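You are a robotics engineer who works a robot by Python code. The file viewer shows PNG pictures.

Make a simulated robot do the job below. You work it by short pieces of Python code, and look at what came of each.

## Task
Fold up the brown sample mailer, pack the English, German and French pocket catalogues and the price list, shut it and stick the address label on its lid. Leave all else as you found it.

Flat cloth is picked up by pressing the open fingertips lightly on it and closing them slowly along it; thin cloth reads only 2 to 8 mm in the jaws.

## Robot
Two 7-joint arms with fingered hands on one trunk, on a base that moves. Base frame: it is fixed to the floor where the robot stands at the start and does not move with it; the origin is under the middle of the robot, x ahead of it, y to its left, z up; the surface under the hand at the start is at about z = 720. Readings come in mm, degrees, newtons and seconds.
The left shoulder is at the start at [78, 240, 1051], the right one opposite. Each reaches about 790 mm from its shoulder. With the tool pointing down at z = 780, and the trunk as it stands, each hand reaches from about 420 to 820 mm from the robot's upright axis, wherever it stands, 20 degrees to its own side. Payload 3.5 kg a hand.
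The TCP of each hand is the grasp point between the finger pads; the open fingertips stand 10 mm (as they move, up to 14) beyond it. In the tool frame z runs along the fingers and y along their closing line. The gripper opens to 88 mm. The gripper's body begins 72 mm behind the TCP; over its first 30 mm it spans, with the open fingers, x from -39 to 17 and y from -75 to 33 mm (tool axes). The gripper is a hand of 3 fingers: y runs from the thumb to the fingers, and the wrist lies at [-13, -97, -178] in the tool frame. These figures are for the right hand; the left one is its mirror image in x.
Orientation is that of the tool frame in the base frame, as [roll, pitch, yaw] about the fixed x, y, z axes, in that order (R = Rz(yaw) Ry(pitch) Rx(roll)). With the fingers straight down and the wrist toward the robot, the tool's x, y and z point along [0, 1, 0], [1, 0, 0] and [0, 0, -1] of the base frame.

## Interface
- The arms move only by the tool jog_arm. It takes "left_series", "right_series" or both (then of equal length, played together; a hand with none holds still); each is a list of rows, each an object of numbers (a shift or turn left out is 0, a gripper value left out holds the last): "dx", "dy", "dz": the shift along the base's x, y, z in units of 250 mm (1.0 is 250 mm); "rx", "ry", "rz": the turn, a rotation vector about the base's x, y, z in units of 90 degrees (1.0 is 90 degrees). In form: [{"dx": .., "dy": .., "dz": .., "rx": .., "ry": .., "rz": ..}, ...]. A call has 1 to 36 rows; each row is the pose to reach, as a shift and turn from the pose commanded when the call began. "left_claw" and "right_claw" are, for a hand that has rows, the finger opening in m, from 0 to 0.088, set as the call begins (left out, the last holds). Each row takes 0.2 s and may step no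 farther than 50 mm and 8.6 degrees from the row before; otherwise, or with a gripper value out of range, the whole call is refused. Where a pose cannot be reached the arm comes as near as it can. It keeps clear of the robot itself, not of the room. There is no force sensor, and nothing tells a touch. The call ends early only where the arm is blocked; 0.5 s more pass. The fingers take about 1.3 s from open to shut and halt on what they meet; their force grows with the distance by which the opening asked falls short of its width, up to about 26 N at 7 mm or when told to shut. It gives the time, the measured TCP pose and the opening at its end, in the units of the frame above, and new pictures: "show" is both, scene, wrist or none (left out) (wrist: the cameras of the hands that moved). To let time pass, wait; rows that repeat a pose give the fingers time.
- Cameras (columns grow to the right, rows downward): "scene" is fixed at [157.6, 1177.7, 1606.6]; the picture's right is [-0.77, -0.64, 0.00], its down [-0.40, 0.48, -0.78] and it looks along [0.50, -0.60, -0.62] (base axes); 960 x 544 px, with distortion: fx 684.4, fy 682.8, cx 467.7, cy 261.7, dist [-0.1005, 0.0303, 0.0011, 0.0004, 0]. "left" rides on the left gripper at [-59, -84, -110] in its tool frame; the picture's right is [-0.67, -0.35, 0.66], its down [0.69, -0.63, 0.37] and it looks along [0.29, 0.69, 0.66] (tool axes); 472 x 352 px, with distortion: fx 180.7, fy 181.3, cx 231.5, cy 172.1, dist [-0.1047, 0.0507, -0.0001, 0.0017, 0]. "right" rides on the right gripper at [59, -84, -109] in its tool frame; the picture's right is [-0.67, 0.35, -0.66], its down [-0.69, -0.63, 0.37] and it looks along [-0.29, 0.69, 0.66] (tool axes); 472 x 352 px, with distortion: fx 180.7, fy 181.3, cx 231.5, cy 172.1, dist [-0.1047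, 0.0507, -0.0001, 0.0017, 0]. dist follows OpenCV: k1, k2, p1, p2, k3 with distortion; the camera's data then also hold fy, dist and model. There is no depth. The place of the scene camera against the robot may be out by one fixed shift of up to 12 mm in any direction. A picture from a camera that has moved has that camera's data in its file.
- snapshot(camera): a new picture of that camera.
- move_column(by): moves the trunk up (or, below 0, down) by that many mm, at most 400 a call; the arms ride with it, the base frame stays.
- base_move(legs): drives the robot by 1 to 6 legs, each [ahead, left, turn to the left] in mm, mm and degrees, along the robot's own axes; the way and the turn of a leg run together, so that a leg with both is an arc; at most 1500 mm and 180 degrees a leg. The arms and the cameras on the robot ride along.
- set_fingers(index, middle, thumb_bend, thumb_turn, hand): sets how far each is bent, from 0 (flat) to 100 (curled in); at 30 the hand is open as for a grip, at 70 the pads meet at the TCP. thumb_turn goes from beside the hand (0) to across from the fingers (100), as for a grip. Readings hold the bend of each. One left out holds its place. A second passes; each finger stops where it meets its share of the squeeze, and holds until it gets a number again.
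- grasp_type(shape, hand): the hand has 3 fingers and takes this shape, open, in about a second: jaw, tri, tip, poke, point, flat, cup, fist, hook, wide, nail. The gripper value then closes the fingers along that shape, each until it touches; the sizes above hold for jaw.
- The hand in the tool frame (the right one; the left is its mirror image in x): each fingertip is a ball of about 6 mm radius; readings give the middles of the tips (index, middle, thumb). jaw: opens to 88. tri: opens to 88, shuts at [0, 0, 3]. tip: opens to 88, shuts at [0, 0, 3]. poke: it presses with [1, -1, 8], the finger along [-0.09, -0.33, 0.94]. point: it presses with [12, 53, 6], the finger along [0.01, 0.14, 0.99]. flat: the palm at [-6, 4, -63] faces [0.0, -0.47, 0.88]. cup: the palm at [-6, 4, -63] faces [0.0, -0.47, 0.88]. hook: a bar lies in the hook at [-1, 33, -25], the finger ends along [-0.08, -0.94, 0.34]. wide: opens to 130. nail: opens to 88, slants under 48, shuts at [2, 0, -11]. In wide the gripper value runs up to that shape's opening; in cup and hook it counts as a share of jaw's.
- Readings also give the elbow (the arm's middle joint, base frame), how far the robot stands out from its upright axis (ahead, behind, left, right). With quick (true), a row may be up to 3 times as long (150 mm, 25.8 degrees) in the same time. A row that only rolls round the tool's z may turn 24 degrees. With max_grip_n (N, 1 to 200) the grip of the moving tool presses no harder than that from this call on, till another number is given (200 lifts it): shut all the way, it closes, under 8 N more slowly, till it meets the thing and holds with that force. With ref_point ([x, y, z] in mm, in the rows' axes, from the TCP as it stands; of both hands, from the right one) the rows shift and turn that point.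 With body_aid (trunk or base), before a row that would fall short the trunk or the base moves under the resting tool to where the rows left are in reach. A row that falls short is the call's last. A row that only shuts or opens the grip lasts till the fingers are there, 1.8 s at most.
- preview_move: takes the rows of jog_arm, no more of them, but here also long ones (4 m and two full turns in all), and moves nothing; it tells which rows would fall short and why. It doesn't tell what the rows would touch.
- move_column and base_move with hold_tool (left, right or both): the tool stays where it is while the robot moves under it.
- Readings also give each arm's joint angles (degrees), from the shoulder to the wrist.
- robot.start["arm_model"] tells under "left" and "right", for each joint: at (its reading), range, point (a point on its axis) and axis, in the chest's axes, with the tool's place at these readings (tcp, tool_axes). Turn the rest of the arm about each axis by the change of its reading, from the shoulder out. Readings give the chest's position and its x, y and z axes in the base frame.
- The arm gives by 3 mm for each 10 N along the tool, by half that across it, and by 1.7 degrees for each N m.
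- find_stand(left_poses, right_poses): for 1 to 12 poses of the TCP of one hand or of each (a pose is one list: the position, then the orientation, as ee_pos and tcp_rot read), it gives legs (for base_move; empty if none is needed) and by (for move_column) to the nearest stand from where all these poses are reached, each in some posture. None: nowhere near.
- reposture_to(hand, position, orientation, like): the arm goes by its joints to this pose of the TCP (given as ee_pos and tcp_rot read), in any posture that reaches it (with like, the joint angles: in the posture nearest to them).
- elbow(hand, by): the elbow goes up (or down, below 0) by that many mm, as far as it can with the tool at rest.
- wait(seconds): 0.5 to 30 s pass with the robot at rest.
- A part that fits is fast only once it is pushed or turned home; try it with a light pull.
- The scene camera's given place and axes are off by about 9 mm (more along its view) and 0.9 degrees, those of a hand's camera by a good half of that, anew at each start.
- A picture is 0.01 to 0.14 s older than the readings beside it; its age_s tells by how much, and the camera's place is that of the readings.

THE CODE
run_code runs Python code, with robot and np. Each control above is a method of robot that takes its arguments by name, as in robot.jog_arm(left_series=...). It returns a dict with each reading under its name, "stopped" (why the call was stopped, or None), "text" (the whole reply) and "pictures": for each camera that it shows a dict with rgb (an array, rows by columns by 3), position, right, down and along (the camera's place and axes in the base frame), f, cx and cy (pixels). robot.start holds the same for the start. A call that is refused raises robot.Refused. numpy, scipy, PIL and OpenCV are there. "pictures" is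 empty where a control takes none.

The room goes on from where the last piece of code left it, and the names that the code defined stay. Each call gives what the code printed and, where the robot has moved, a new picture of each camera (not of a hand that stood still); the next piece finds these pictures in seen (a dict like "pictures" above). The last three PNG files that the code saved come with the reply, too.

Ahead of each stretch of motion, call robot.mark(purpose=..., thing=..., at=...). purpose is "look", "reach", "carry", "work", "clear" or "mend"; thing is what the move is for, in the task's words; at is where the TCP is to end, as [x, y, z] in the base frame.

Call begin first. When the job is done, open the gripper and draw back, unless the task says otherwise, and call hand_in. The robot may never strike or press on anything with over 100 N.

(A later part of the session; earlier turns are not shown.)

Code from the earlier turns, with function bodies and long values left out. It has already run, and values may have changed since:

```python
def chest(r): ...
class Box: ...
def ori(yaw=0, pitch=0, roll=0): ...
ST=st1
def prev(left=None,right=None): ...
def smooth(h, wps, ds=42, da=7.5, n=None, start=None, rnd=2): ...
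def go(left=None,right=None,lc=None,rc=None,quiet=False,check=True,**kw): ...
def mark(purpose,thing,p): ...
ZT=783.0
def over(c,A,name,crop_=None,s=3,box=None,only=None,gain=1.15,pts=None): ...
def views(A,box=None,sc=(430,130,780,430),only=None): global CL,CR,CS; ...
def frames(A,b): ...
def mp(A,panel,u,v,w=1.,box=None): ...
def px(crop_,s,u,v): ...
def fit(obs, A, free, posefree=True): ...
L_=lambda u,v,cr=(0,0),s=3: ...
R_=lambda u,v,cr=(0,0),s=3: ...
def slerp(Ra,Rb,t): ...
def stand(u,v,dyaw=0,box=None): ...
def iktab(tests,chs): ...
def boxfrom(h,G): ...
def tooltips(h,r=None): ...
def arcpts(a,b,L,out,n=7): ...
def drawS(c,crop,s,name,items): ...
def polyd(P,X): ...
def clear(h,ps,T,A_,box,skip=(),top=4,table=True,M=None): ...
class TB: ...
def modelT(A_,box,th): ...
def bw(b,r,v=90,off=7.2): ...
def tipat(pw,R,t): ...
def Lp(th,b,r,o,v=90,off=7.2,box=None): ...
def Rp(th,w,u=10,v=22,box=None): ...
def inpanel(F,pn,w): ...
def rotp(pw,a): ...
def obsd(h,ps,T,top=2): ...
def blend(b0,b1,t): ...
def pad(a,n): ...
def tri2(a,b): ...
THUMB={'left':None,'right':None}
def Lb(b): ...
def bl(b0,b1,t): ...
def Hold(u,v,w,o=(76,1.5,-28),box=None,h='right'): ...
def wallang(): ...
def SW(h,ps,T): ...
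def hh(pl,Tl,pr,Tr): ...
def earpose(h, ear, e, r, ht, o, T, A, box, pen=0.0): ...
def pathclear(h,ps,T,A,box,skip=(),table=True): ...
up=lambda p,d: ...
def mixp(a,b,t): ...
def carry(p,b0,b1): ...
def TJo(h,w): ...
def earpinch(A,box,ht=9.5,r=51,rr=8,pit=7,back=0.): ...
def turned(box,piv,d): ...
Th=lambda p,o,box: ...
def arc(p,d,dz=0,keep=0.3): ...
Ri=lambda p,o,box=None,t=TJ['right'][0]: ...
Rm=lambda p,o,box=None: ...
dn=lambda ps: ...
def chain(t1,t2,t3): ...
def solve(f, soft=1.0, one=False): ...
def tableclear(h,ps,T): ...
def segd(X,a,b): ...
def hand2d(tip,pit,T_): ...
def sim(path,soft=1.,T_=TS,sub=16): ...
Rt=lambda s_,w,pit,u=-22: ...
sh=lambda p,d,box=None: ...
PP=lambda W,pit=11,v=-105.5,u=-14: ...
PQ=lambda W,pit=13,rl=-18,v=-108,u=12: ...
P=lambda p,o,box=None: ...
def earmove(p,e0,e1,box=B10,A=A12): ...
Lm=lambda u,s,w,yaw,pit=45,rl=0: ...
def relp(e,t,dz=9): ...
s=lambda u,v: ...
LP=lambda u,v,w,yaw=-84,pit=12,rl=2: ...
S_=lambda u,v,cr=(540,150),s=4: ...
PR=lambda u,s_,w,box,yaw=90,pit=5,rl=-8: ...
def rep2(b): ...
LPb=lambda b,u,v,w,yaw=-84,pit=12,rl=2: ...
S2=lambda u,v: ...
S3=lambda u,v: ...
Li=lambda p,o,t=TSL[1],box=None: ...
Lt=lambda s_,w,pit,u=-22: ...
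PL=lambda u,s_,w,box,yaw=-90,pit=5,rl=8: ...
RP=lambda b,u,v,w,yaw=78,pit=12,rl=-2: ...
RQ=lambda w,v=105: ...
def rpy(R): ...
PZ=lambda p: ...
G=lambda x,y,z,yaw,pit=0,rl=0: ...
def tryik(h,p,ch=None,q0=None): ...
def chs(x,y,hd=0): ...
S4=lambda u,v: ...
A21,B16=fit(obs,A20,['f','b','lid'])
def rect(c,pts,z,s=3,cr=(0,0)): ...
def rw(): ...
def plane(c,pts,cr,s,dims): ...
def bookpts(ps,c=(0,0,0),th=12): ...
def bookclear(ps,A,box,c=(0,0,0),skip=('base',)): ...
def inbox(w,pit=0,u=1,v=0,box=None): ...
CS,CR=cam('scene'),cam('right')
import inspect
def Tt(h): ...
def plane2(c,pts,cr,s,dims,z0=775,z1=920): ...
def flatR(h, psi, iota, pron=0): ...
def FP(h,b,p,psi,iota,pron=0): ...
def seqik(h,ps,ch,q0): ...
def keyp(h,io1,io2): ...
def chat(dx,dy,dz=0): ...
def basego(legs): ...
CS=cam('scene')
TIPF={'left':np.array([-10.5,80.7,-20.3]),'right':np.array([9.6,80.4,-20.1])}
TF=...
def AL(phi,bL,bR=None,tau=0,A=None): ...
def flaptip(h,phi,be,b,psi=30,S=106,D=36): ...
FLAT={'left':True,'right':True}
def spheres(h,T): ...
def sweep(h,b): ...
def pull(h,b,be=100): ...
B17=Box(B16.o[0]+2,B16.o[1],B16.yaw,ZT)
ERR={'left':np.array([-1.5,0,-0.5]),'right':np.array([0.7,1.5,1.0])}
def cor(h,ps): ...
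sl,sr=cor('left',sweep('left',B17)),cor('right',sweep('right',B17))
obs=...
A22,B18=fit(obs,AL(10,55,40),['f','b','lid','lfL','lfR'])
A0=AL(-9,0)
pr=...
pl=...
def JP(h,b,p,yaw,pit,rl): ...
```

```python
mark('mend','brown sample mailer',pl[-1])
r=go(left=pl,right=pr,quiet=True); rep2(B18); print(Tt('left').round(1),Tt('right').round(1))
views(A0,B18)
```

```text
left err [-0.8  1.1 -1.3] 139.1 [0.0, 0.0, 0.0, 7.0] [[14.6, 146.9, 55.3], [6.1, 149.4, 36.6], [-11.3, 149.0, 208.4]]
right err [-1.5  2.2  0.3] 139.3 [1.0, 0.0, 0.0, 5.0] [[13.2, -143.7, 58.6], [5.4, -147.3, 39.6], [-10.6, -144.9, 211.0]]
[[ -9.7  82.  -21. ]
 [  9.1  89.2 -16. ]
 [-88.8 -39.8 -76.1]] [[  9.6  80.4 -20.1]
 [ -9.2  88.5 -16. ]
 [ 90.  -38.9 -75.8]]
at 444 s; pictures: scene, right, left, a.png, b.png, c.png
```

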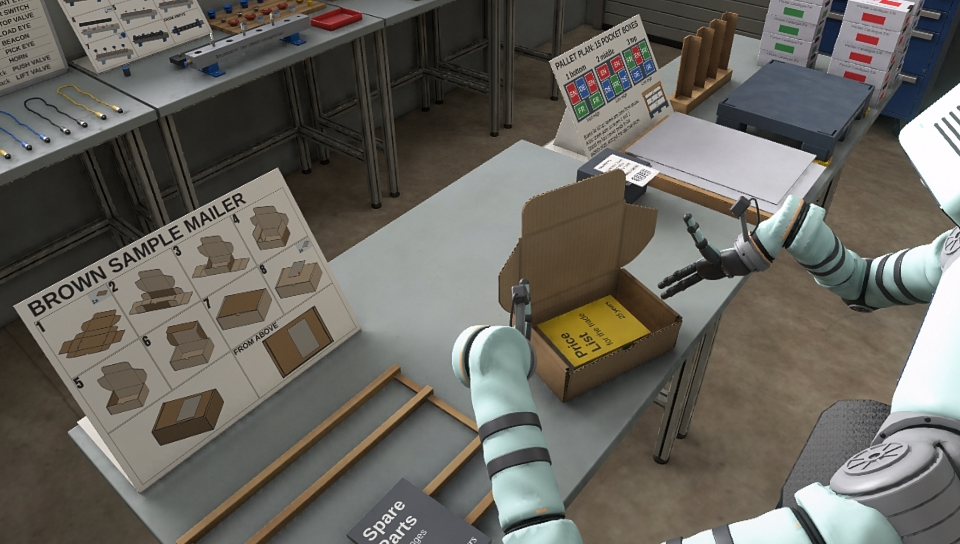

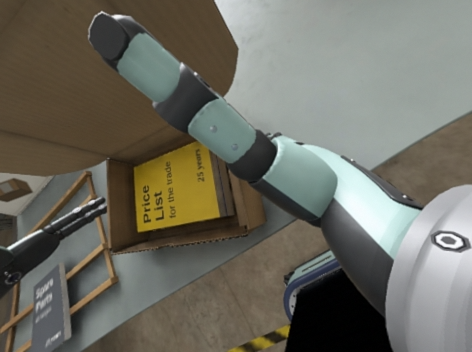

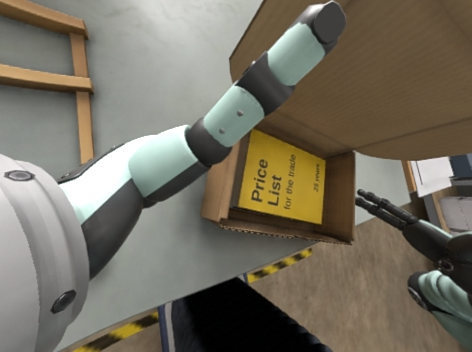

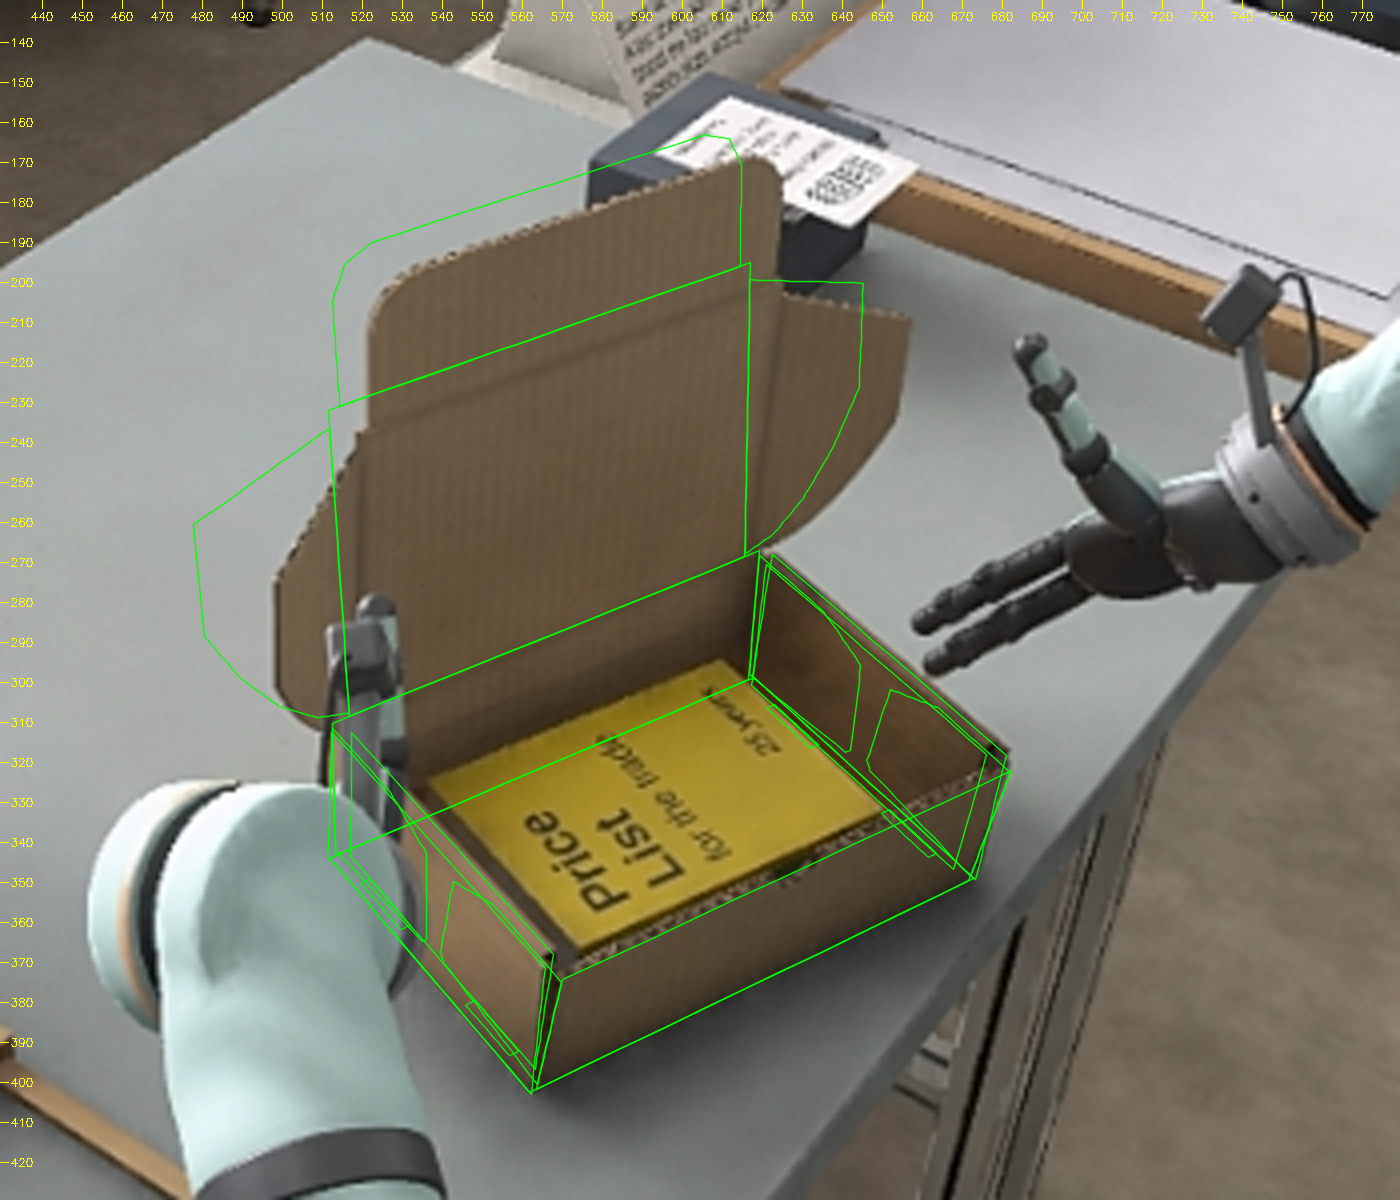

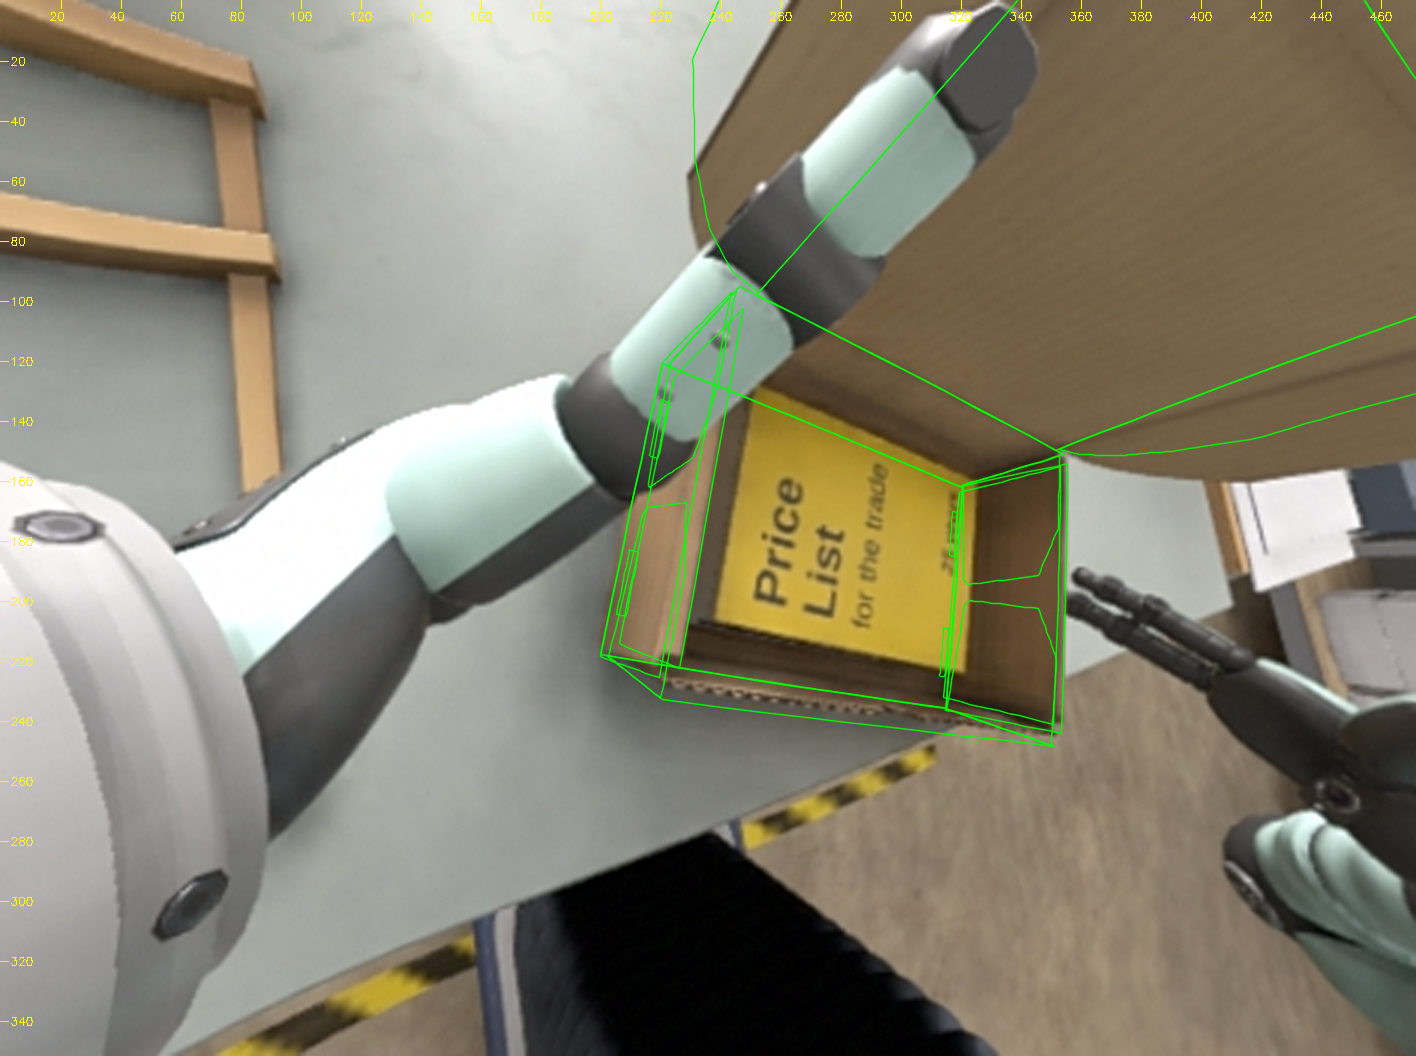

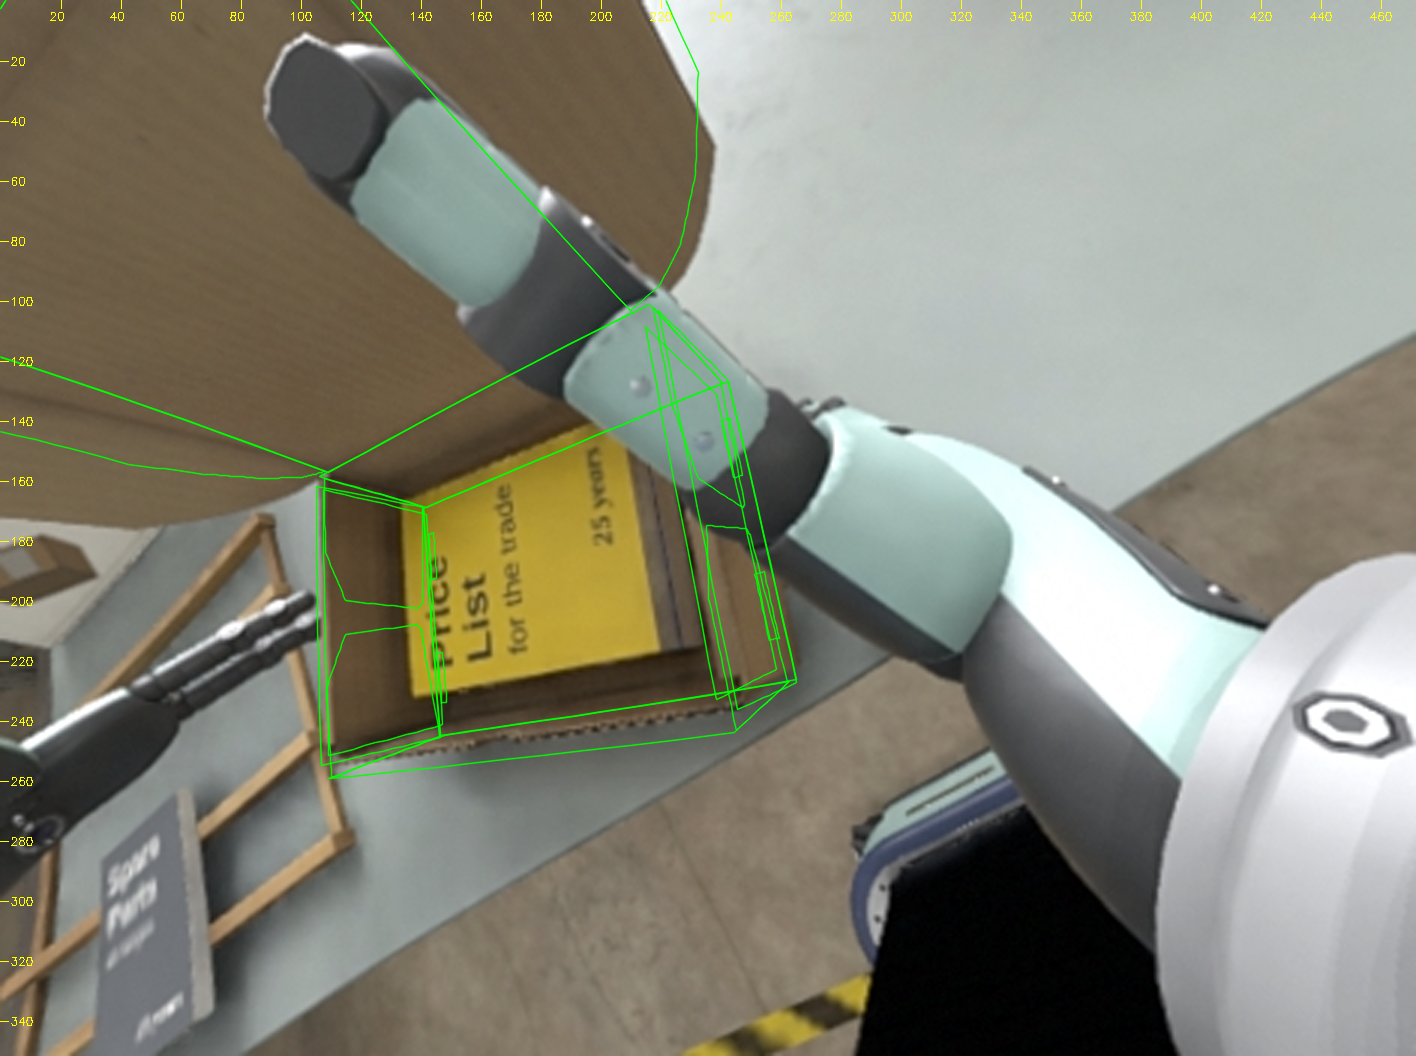

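```python
c4=(430,130)
obs=[(*S_(978,870,c4,4),'base',(-71,-110)),(*S_(532,1090,c4,4),'base',(-71,110)),
(*S_(1006,762,c4,4),'f',(-139.5,-107)),(*S_(757,550,c4,4),'lfR',(142,-99)),(*S_(911,316,c4,4),'lfR',(251,-159)),(*S_(896,415,c4,4),'lfR',(202,-159)),
(*S_(783,294,c4,4),'lfR',(271,-99)),(*S_(356,432,c4,4),'lid',(278.5,99)),(*S_(274,578,c4,4),'lfL',(251,159)),(*S_(274,685,c4,4),'lfL',(202,159)),
(*S_(500,228,c4,4),'tuck',(340,-76),(340,76)),(*S_(680,175,c4,4),'tuck',(340,-76),(340,76)),
(*L_(688,176),'lfL',(202,159)),(*L_(1060,452),'lfR',(142,-99)),(*L_(1057,733),'f',(-139.5,-107)),(*L_(665,685),'f',(-139.5,107)),(*L_(602,655),'base',(-71,110)),
(*R_(714,145),'lfR',(202,-159)),(*R_(322,475),'lfL',(142,99)),(*R_(325,765),'f',(-139.5,107)),(*R_(738,708),'f',(-139.5,-107)),(*R_(797,668),'base',(-71,-110))]
B=B18
A23,B19=fit(obs,AL(-1,25,10),['f','b','lid','lfL','lfR','tuck'])
over(CS,A23,'a.png',(430,130,780,430),4,B19,None);over(CR,A23,'c.png',None,3,B19,None)
```

```text
shift [ 0.5 -1.6  0.3] pose [514.4 446.5 783. ] -20.7 {'f': np.float64(87.1), 'b': np.float64(88.1), 'lid': np.float64(-0.1), 'lfL': np.float64(26.6), 'lfR': np.float64(15.1), 'tuck': np.float64(-6.5)} res [1.9 0.6 1.7 3.8 0.2 0.3 1.5 1.1 0.5 0.6 1.2 1.2 2.  0.7 0.1 1.6 1.1 1.2 1.9 2.  1.3 3. ]
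at 444 s; pictures: a.png, c.png
```

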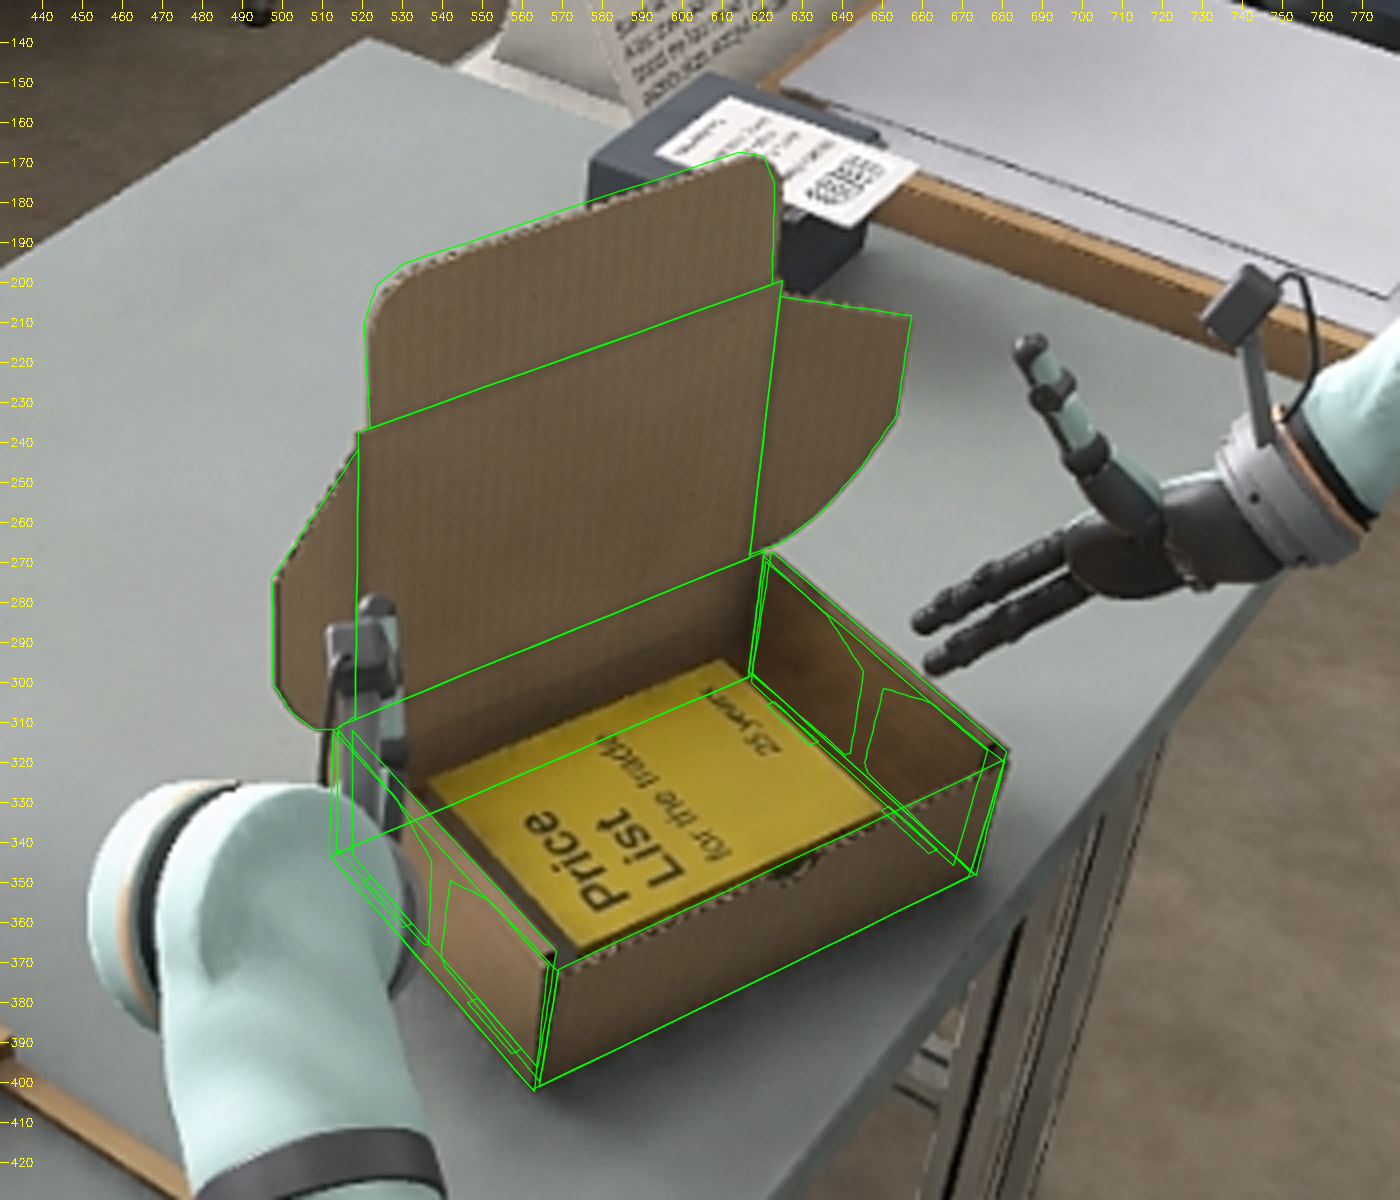

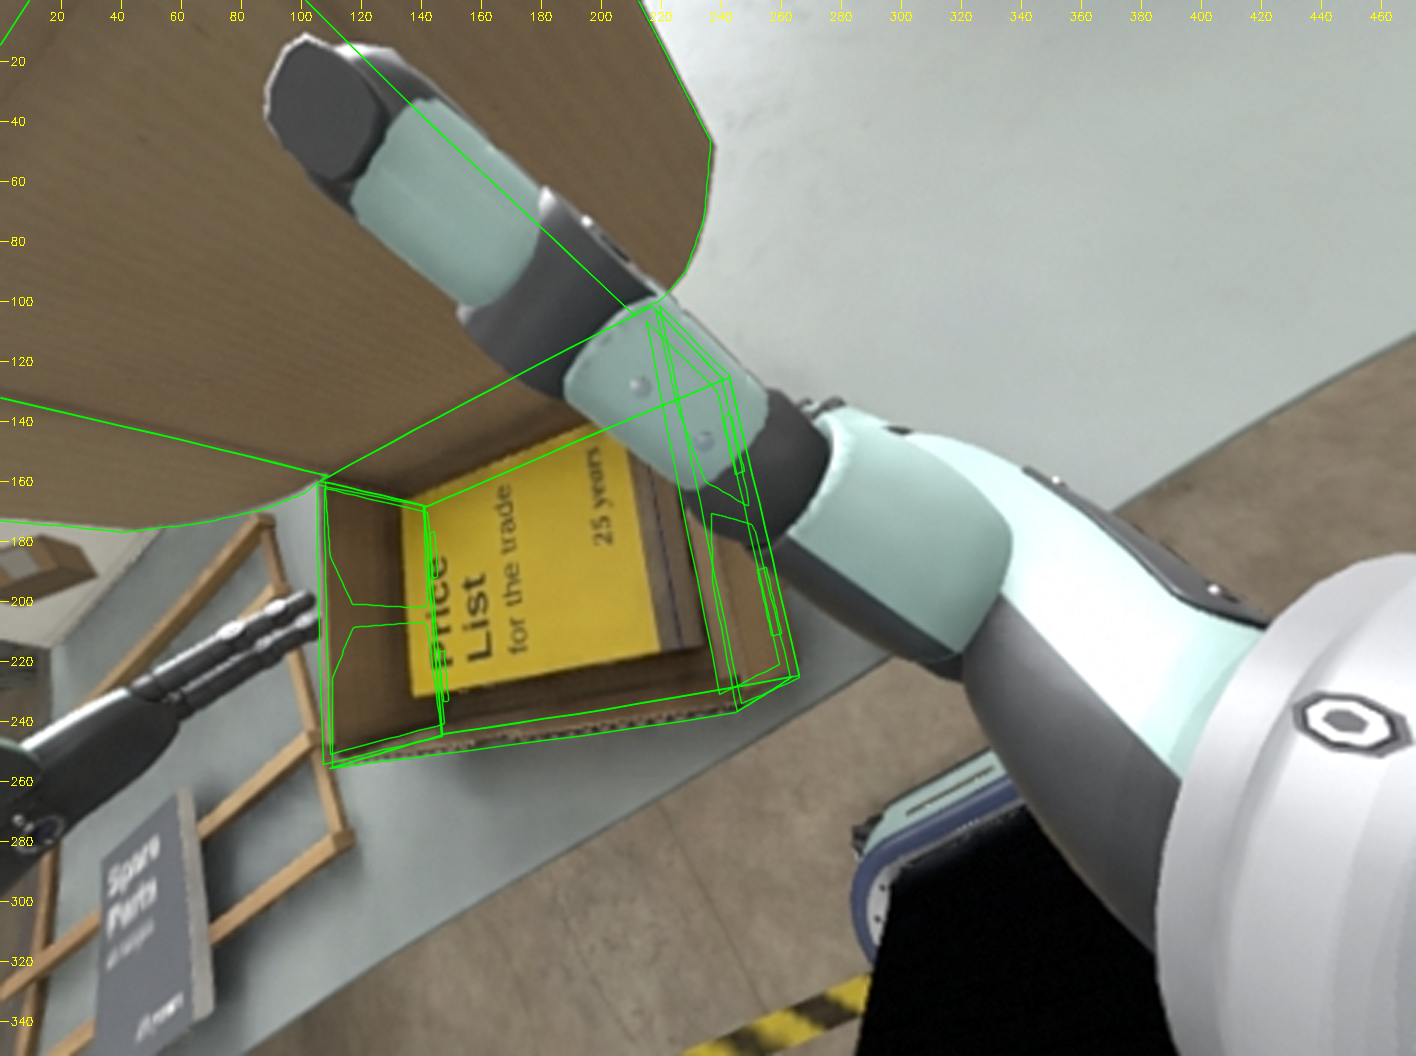

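```python
def clampp(b,v,u=12): return FP('left',b,(u,v,56),23,50),FP('right',b,(u,-v,56),23,50)
seq=[clampp(B19,128),clampp(B19,114),clampp(B19,106)]
for t in (0.1,0.3,0.55,0.8,0.95,1.0):
    seq.append(clampp(Box(514.4+8*t,446.5+3.5*t,-20.7+22*t,ZT),105))
r=go(left=[a for a,_ in seq],right=[b_ for _,b_ in seq],quiet=True)
B20=Box(522.4,450,0,ZT); rep2(B20)
views(A23,B20)
```

```text
left err [-0.7  6.2 -0.4] 139.5 [0.0, 1.0, 0.0, 7.0] [[9.2, 115.7, 56.5], [-0.8, 117.3, 38.0], [-17.7, 112.2, 208.2]]
right err [ 2.  -3.8  0.2] 139.3 [0.0, 0.0, 0.0, 5.0] [[14.9, -113.9, 55.7], [9.4, -117.1, 39.8], [-7.7, -110.2, 209.2]]
at 446 s; pictures: scene, right, left, a.png, b.png, c.png
```

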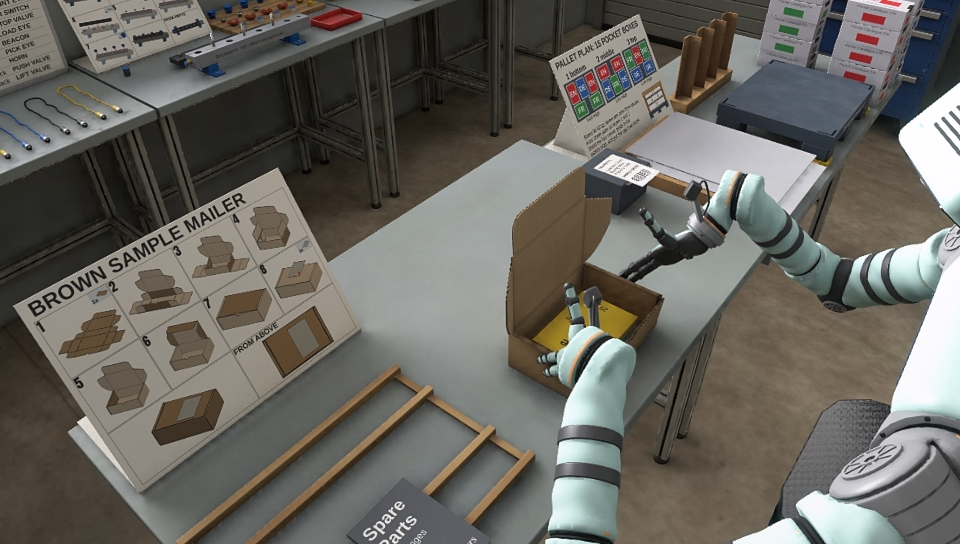

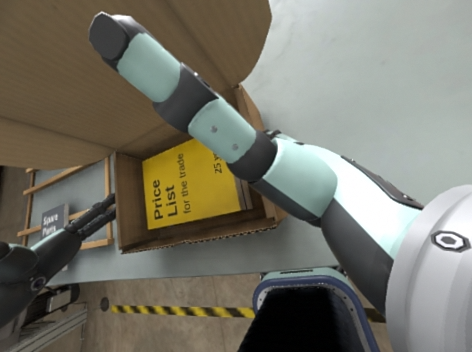

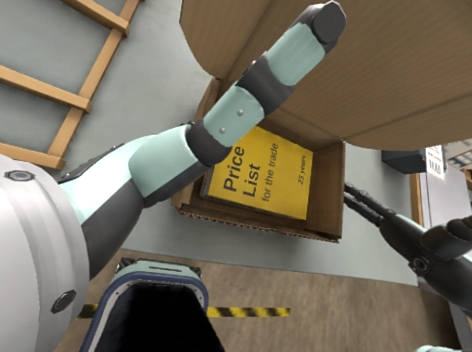

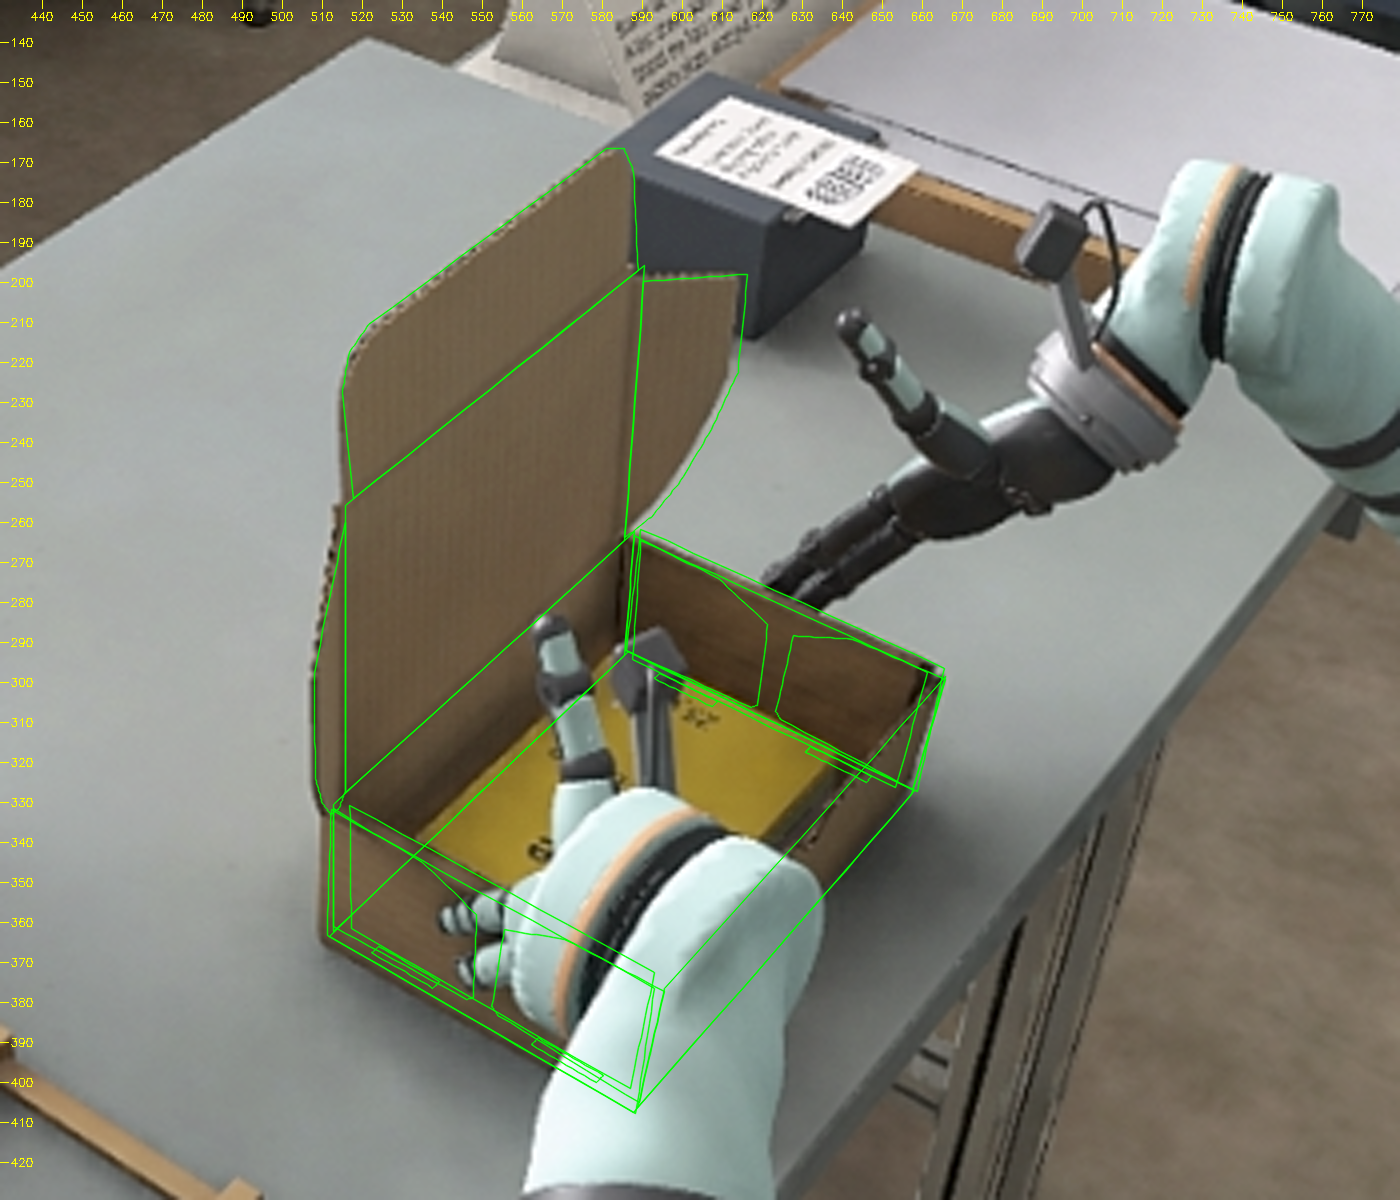

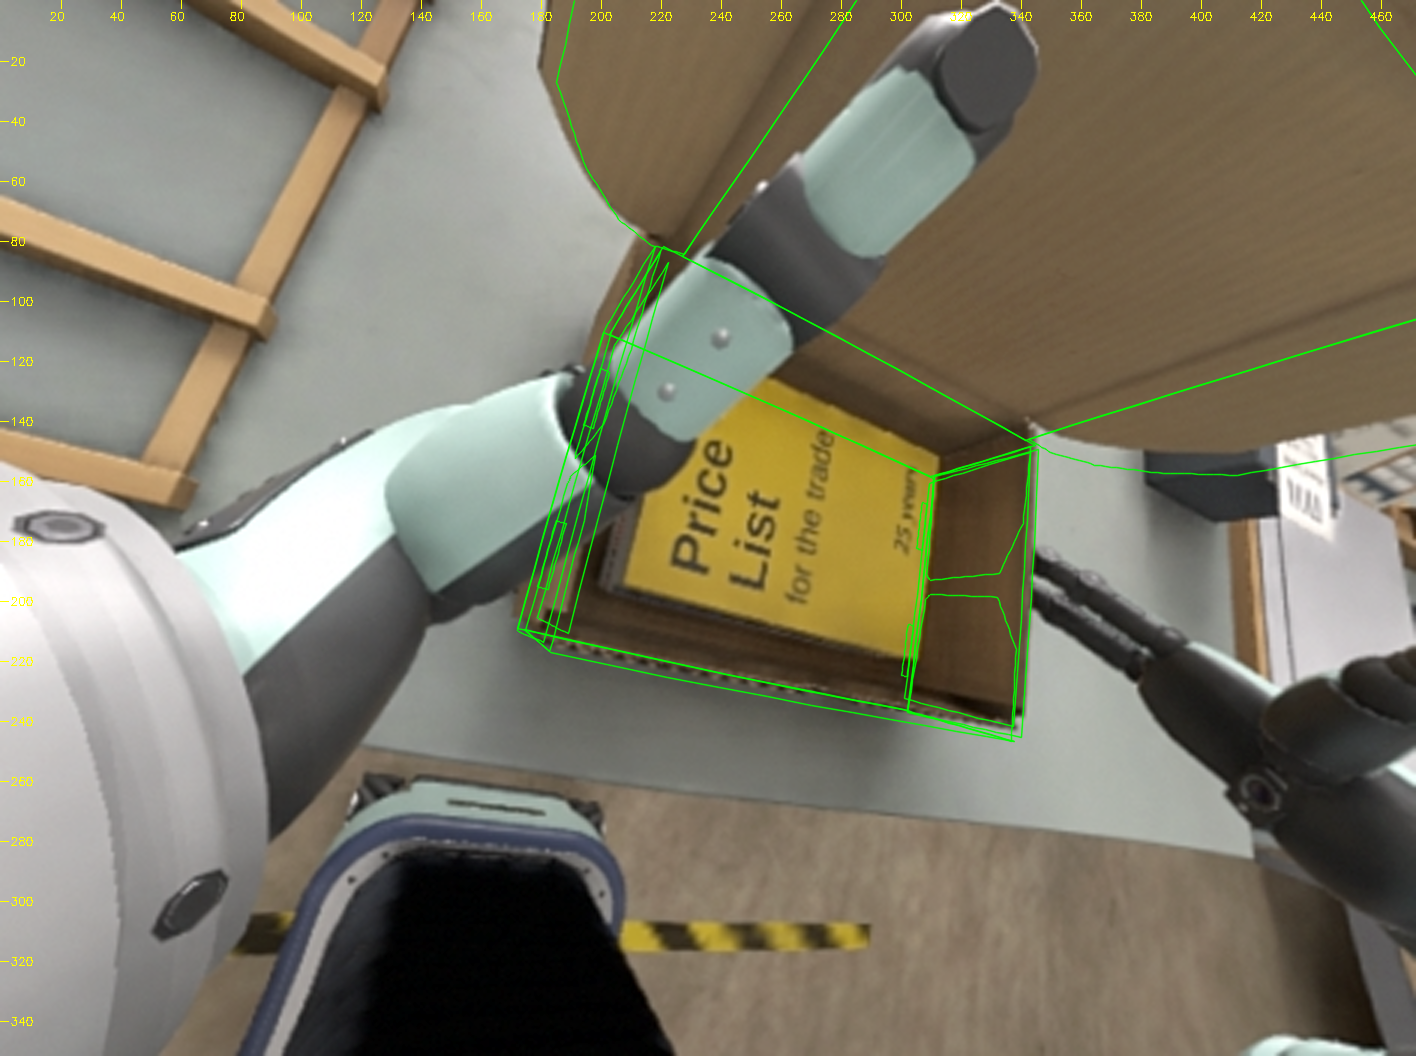

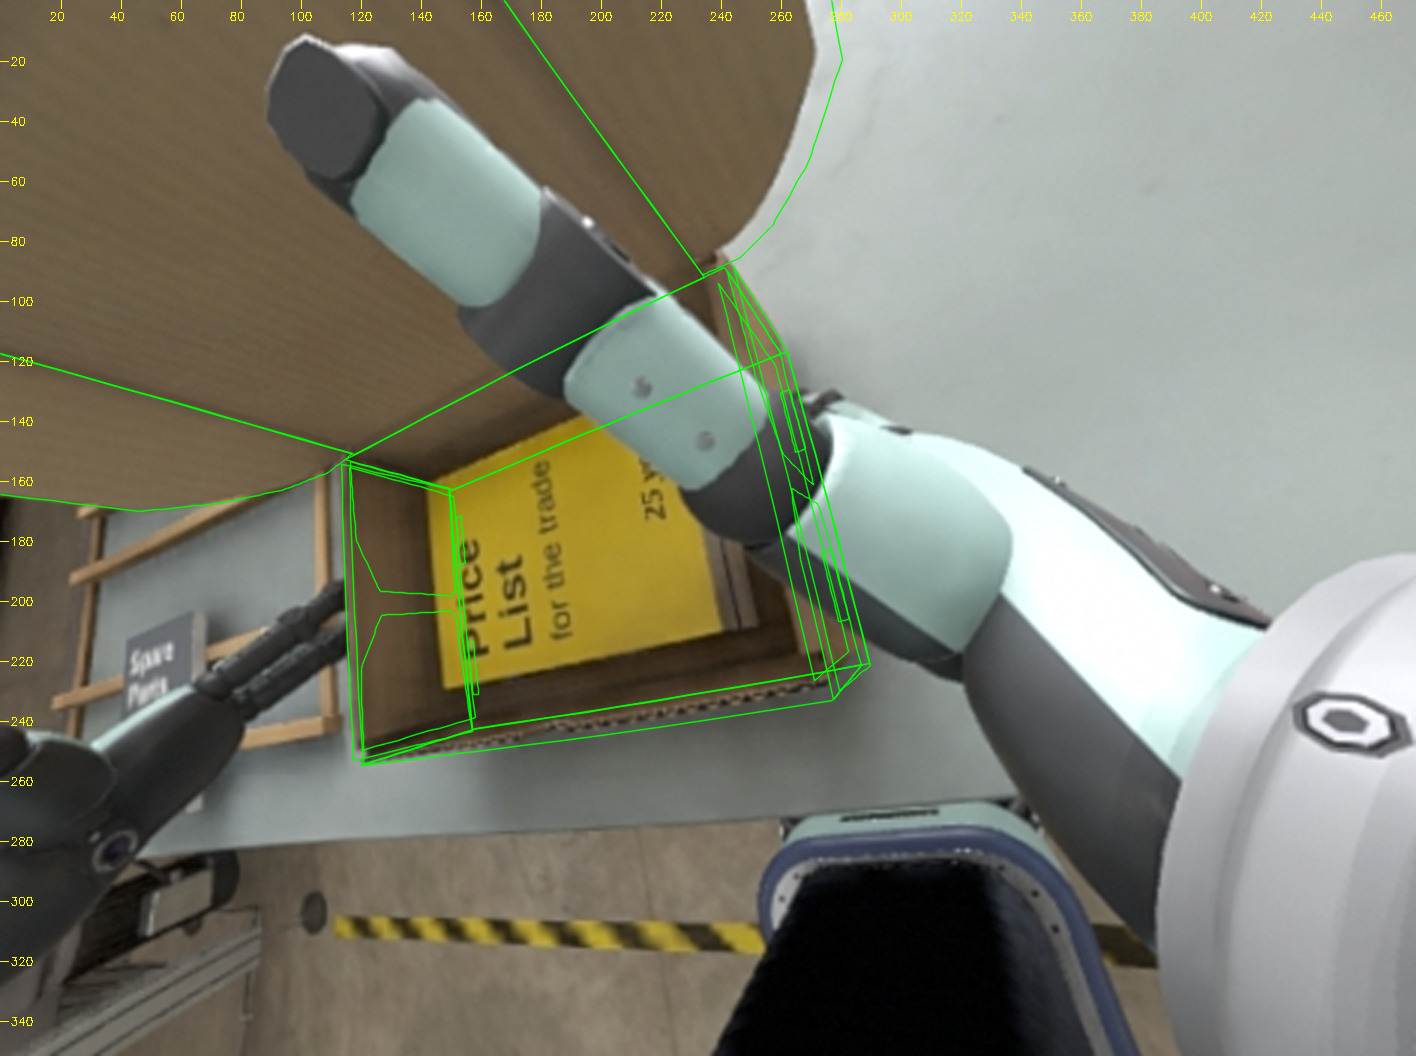

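```python
obs=[(*S_(320,940,c4,4),'base',(71,110)),(*S_(917,790,c4,4),'base',(-71,-110)),(*S_(943,677,c4,4),'f',(-139.5,-107)),
(*S_(738,277,c4,4),'lfR',(251,-159)),(*S_(731,368,c4,4),'lfR',(202,-159)),(*S_(634,271,c4,4),'lfR',(271,-99)),(*S_(334,506,c4,4),'lid',(278.5,99)),(*S_(311,680,c4,4),'lfL',(251,159)),
(*S_(400,299,c4,4),'tuck',(340,-76),(340,76)),(*S_(570,172,c4,4),'tuck',(340,-76),(340,76)),
(*L_(539,67),'lfL',(202,159)),(*L_(1027,424),'lfR',(142,-99)),(*L_(1017,728),'f',(-139.5,-107)),(*L_(540,632),'f',(-139.5,107)),(*L_(514,615),'base',(-71,110)),(*L_(655,237),'lfL',(142,99)),
(*R_(816,52),'lfR',(202,-159)),(*R_(345,455),'lfL',(142,99)),(*R_(358,760),'f',(-139.5,107)),(*R_(828,683),'f',(-139.5,-107)),(*R_(715,258),'lfR',(142,-99)),(*R_(135,511),'lfL',(202,159))]
B=B20
A24,B21=fit(obs,A23,['f','b','lid','lfL','lfR','tuck'])
def doorR(h,ze,io):
    s=1 if h=='left' else -1; c=np.radians
    z=np.array([np.cos(c(io))*np.cos(c(ze)),-s*np.cos(c(io))*np.sin(c(ze)),-np.sin(c(io))]); y=np.array([np.sin(c(ze)),s*np.cos(c(ze)),0])
    return np.array([np.cross(y,z),y,z]).T
def DP(h,b,A,ze,io,back=0,S=96,D=41):
    s=1 if h=='left' else -1; R=b.R@doorR(h,ze,io)
    return (mp(A,'lfL' if s>0 else 'lfR',140.5+S,s*(99+D),1,b)-R@np.array([0,0,3.+back]),R)
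def jawmode(h): FLAT[h]=False; THUMB[h]=None
def flatmode(h):
    FLAT[h]=True; m=-1 if h=='left' else 1; a=np.array([8*m,-22,-82.]); THUMB[h]=[list(a+(TF[h][2]-a)*t)+[r_] for t,r_ in zip(np.linspace(0,1,8),[16,16,14,10,8.5,9,7,6])]
for h in TF: jawmode(h)
phi0=A24['b']+A24['lid']-90; print(phi0)
def A_(phi,bL,bR,tau=None): return AL(phi,bL,bR,A24['tuck'] if tau is None else tau,A24)
bl,br=A24['lfL'],A24['lfR']
PL_=[(phi0,bl,br,63,40),(1,45,40,40,40),(3,65,65,28,40),(3,95,95,28,40),(25,95,95,28,28),(50,95,95,28,15)]
for st in PL_:
    A=A_(*st[:3]); ps={h:DP(h,B21,A,st[3] if (h=='left' or st[3]<60) else 75,st[4]) for h in TF}
    print(st,[clear(h,ps[h],TJo(h,3),A,B21,skip=('lfL','lfR'),top=1) for h in TF],hh(ps['left'],TJo('left',3),ps['right'],TJo('right',3)))
for h in TF: print(seqik(h,[DP(h,B21,A_(*st[:3]),st[3],st[4]) for st in PL_],chest(ST),ST[h+'_joint angles']))
```

```text
shift [2.2 2.6 0.6] pose [524.6 452.6 783. ] 0.6 {'f': np.float64(88.0), 'b': np.float64(87.1), 'lid': np.float64(1.1), 'lfL': np.float64(27.0), 'lfR': np.float64(16.9), 'tuck': np.float64(-5.0)} res [0.8 4.9 4.6 0.6 2.9 4.5 0.9 1.7 0.2 0.2 1.7 3.  2.1 3.5 3.8 8.6 2.  2.  0.5 1.9 9.3 0.3]
-1.8071364785384816
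(np.float64(-1.8071364785384816), np.float64(27.04406010655266), np.float64(16.88786027968783), 63, 40) [[(31.4, 'lid', 'idx7')], [(31.2, 'lid', 'idx7')]] (255.5, 'th7', 'th7')
(1, 45, 40, 40, 40) [[(32.1, 'lid', 'idx7')], [(32.8, 'lid', 'idx7')]] (155.7, 'cam', 'cam')
(3, 65, 65, 28, 40) [[(30.8, 'lid', 'idx7')], [(30.8, 'lid', 'idx7')]] (89.6, 'cam', 'cam')
(3, 95, 95, 28, 40) [[(27.2, 'lid', 'idx7')], [(27.2, 'lid', 'idx7')]] (47.8, 'cam', 'cam')
(25, 95, 95, 28, 28) [[(26.9, 'lid', 'idx7')], [(26.9, 'lid', 'idx7')]] (71.2, 'cam', 'cam')
(50, 95, 95, 28, 15) [[(14.6, 'iL', 'mid7')], [(14.6, 'iR', 'mid7')]] (92.9, 'cam', 'cam')
[([51, 34, -8, 116, 60, -98, 114], np.float64(0.1)), ([50, -6, 2, 122, 20, -117, 108], np.float64(0.1)), ([49, -15, -2, 121, -1, -116, 113], np.float64(0.1)), ([49, -16, -5, 119, -4, -117, 115], np.float64(0.1)), ([33, -12, -16, 128, -10, -100, 120], np.float64(0.1)), ([16, -9, -23, 129, -27, -71, 127], np.float64(0.1))]
[([53, 35, -10, 113, 60, -95, 112], np.float64(0.1)), ([51, -5, 2, 120, 21, -117, 108], np.float64(0.1)), ([50, -14, -3, 120, 0, -116, 113], np.float64(0.1)), ([50, -16, -6, 118, -2, -116, 115], np.float64(0.1)), ([34, -12, -16, 127, -9, -100, 120], np.float64(0.1)), ([16, -8, -23, 128, -25, -71, 126], np.float64(0.1))]
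at 446 s; pictures: none, as the robot has not moved
```

```python
A=A_(phi0,bl,br)
rel={h:[FP(h,B21,(11,s*v,w),23,50) for v,w in((116,56),(135,60),(160,75))] for h,s in(('left',1),('right',-1))}
pre={'left':DP('left',B21,A,63,40,48),'right':DP('right',B21,A,72,40,48)}
app={h:smooth(h,[sh(pre[h],(-12,s*38,-25),B21),pre[h]],start=rel[h][-1],n=11) for h,s in(('left',1),('right',-1))}
print(len(app['left']),len(app['right']))
def unionclear(h,p,A,b):
    m=-1 if h=='left' else 1; out=[]
    for t,tip in((0,(89,-40,-76)),(0.3,(80,-52,-48)),(0.5,(65,-58,-28)),(0.75,(35,-52,-6)),(1,(0,-27,3))):
        T=TF[h]*(1-t)+TJo(h,40)*t; T[2]=np.array(tip)*[m,1,1]
        out.append(clear(h,p,T,A,b,top=1)[0])
    return [o[0] for o in out],min(out)[1:]
for h in TF:
    for p in app[h]: print(h,B21.L(p[0]).round(),unionclear(h,p,A,B21))
sw={h:smooth(h,[DP(h,B21,A_(*st[:3]),st[3] if (h=='left' or st[3]<60) else 72,st[4]) for st in PL_],start=pre[h],ds=25) for h in TF}
n=max(len(sw['left']),len(sw['right']));print(n)
print(prev(left=rel['left']+app['left']+sw['left'][:n],right=rel['right']+app['right']+(sw['right']+[sw['right'][-1]]*5)[:len(sw['left'])]))
```

```text
11 11
left [-49. 133. 119.] ([44.8, 43.3, 39.1, 32.9, 29.6], ('oL', 'mid7'))
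left [-40. 142. 126.] ([39.1, 39.6, 43.5, 46.5, 42.4], ('lfL', 'idx7'))
left [-31. 150. 132.] ([37.9, 33.4, 34.6, 39.8, 47.1], ('lfL', 'idx7'))
left [-22. 159. 139.] ([41.8, 32.6, 30.3, 32.7, 40.1], ('lfL', 'idx7'))
left [-12. 168. 145.] ([51.9, 39.6, 33.9, 31.2, 34.2], ('lfL', 'idx7'))
left [ -3. 177. 152.] ([63.6, 49.6, 41.7, 34.8, 32.6], ('lfL', 'idx7'))
left [  7. 185. 159.] ([74.5, 59.4, 50.3, 40.7, 34.3], ('lfL', 'idx7'))
left [ 16. 193. 166.] ([85.1, 69.6, 59.8, 48.7, 39.5], ('lfL', 'idx7'))
left [ 27. 197. 176.] ([93.6, 77.3, 66.8, 54.5, 43.5], ('lfL', 'idx7'))
left [ 38. 181. 193.] ([90.0, 72.2, 60.5, 46.0, 32.0], ('lfL', 'idx7'))
left [ 41. 170. 200.] ([86.3, 69.0, 57.1, 42.2, 27.7], ('lfL', 'idx7'))
right [ -48. -133.  120.] ([47.9, 43.1, 38.1, 32.5, 29.9], ('oR', 'mid7'))
right [ -37. -142.  126.] ([38.8, 42.1, 47.2, 46.2, 42.9], ('lfR', 'idx7'))
right [ -26. -152.  133.] ([34.3, 33.0, 36.5, 42.3, 50.2], ('lfR', 'idx7'))
right [ -16. -161.  139.] ([35.5, 28.7, 28.8, 34.1, 42.0], ('lfR', 'idx7'))
right [  -5. -171.  146.] ([44.8, 33.8, 29.6, 29.5, 35.2], ('lfR', 'idx7'))
right [   5. -181.  152.] ([56.8, 43.4, 36.3, 31.0, 31.3], ('lfR', 'idx7'))
right [  16. -189.  159.] ([68.4, 53.7, 45.1, 36.4, 31.7], ('lfR', 'idx7'))
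right [  27. -197.  167.] ([79.8, 64.6, 55.1, 44.6, 36.4], ('lfR', 'idx7'))
right [  39. -202.  176.] ([89.5, 73.4, 63.1, 51.3, 40.9], ('lfR', 'idx7'))
right [  50. -186.  192.] ([86.4, 70.2, 58.6, 44.3, 30.5], ('lfR', 'idx7'))
right [  54. -175.  200.] ([81.0, 68.3, 56.5, 41.8, 27.4], ('lfR', 'idx7'))
12
every row is in reach
left fingertips at the last pose, as now bent (base frame): [[513.0, 639.0, 904.0], [519.0, 641.0, 880.0], [433.0, 538.0, 991.0]]
right fingertips at the last pose, as now bent (base frame): [[527.0, 278.0, 917.0], [527.0, 268.0, 895.0], [447.0, 371.0, 1006.0]]
at 446 s; pictures: scene
```

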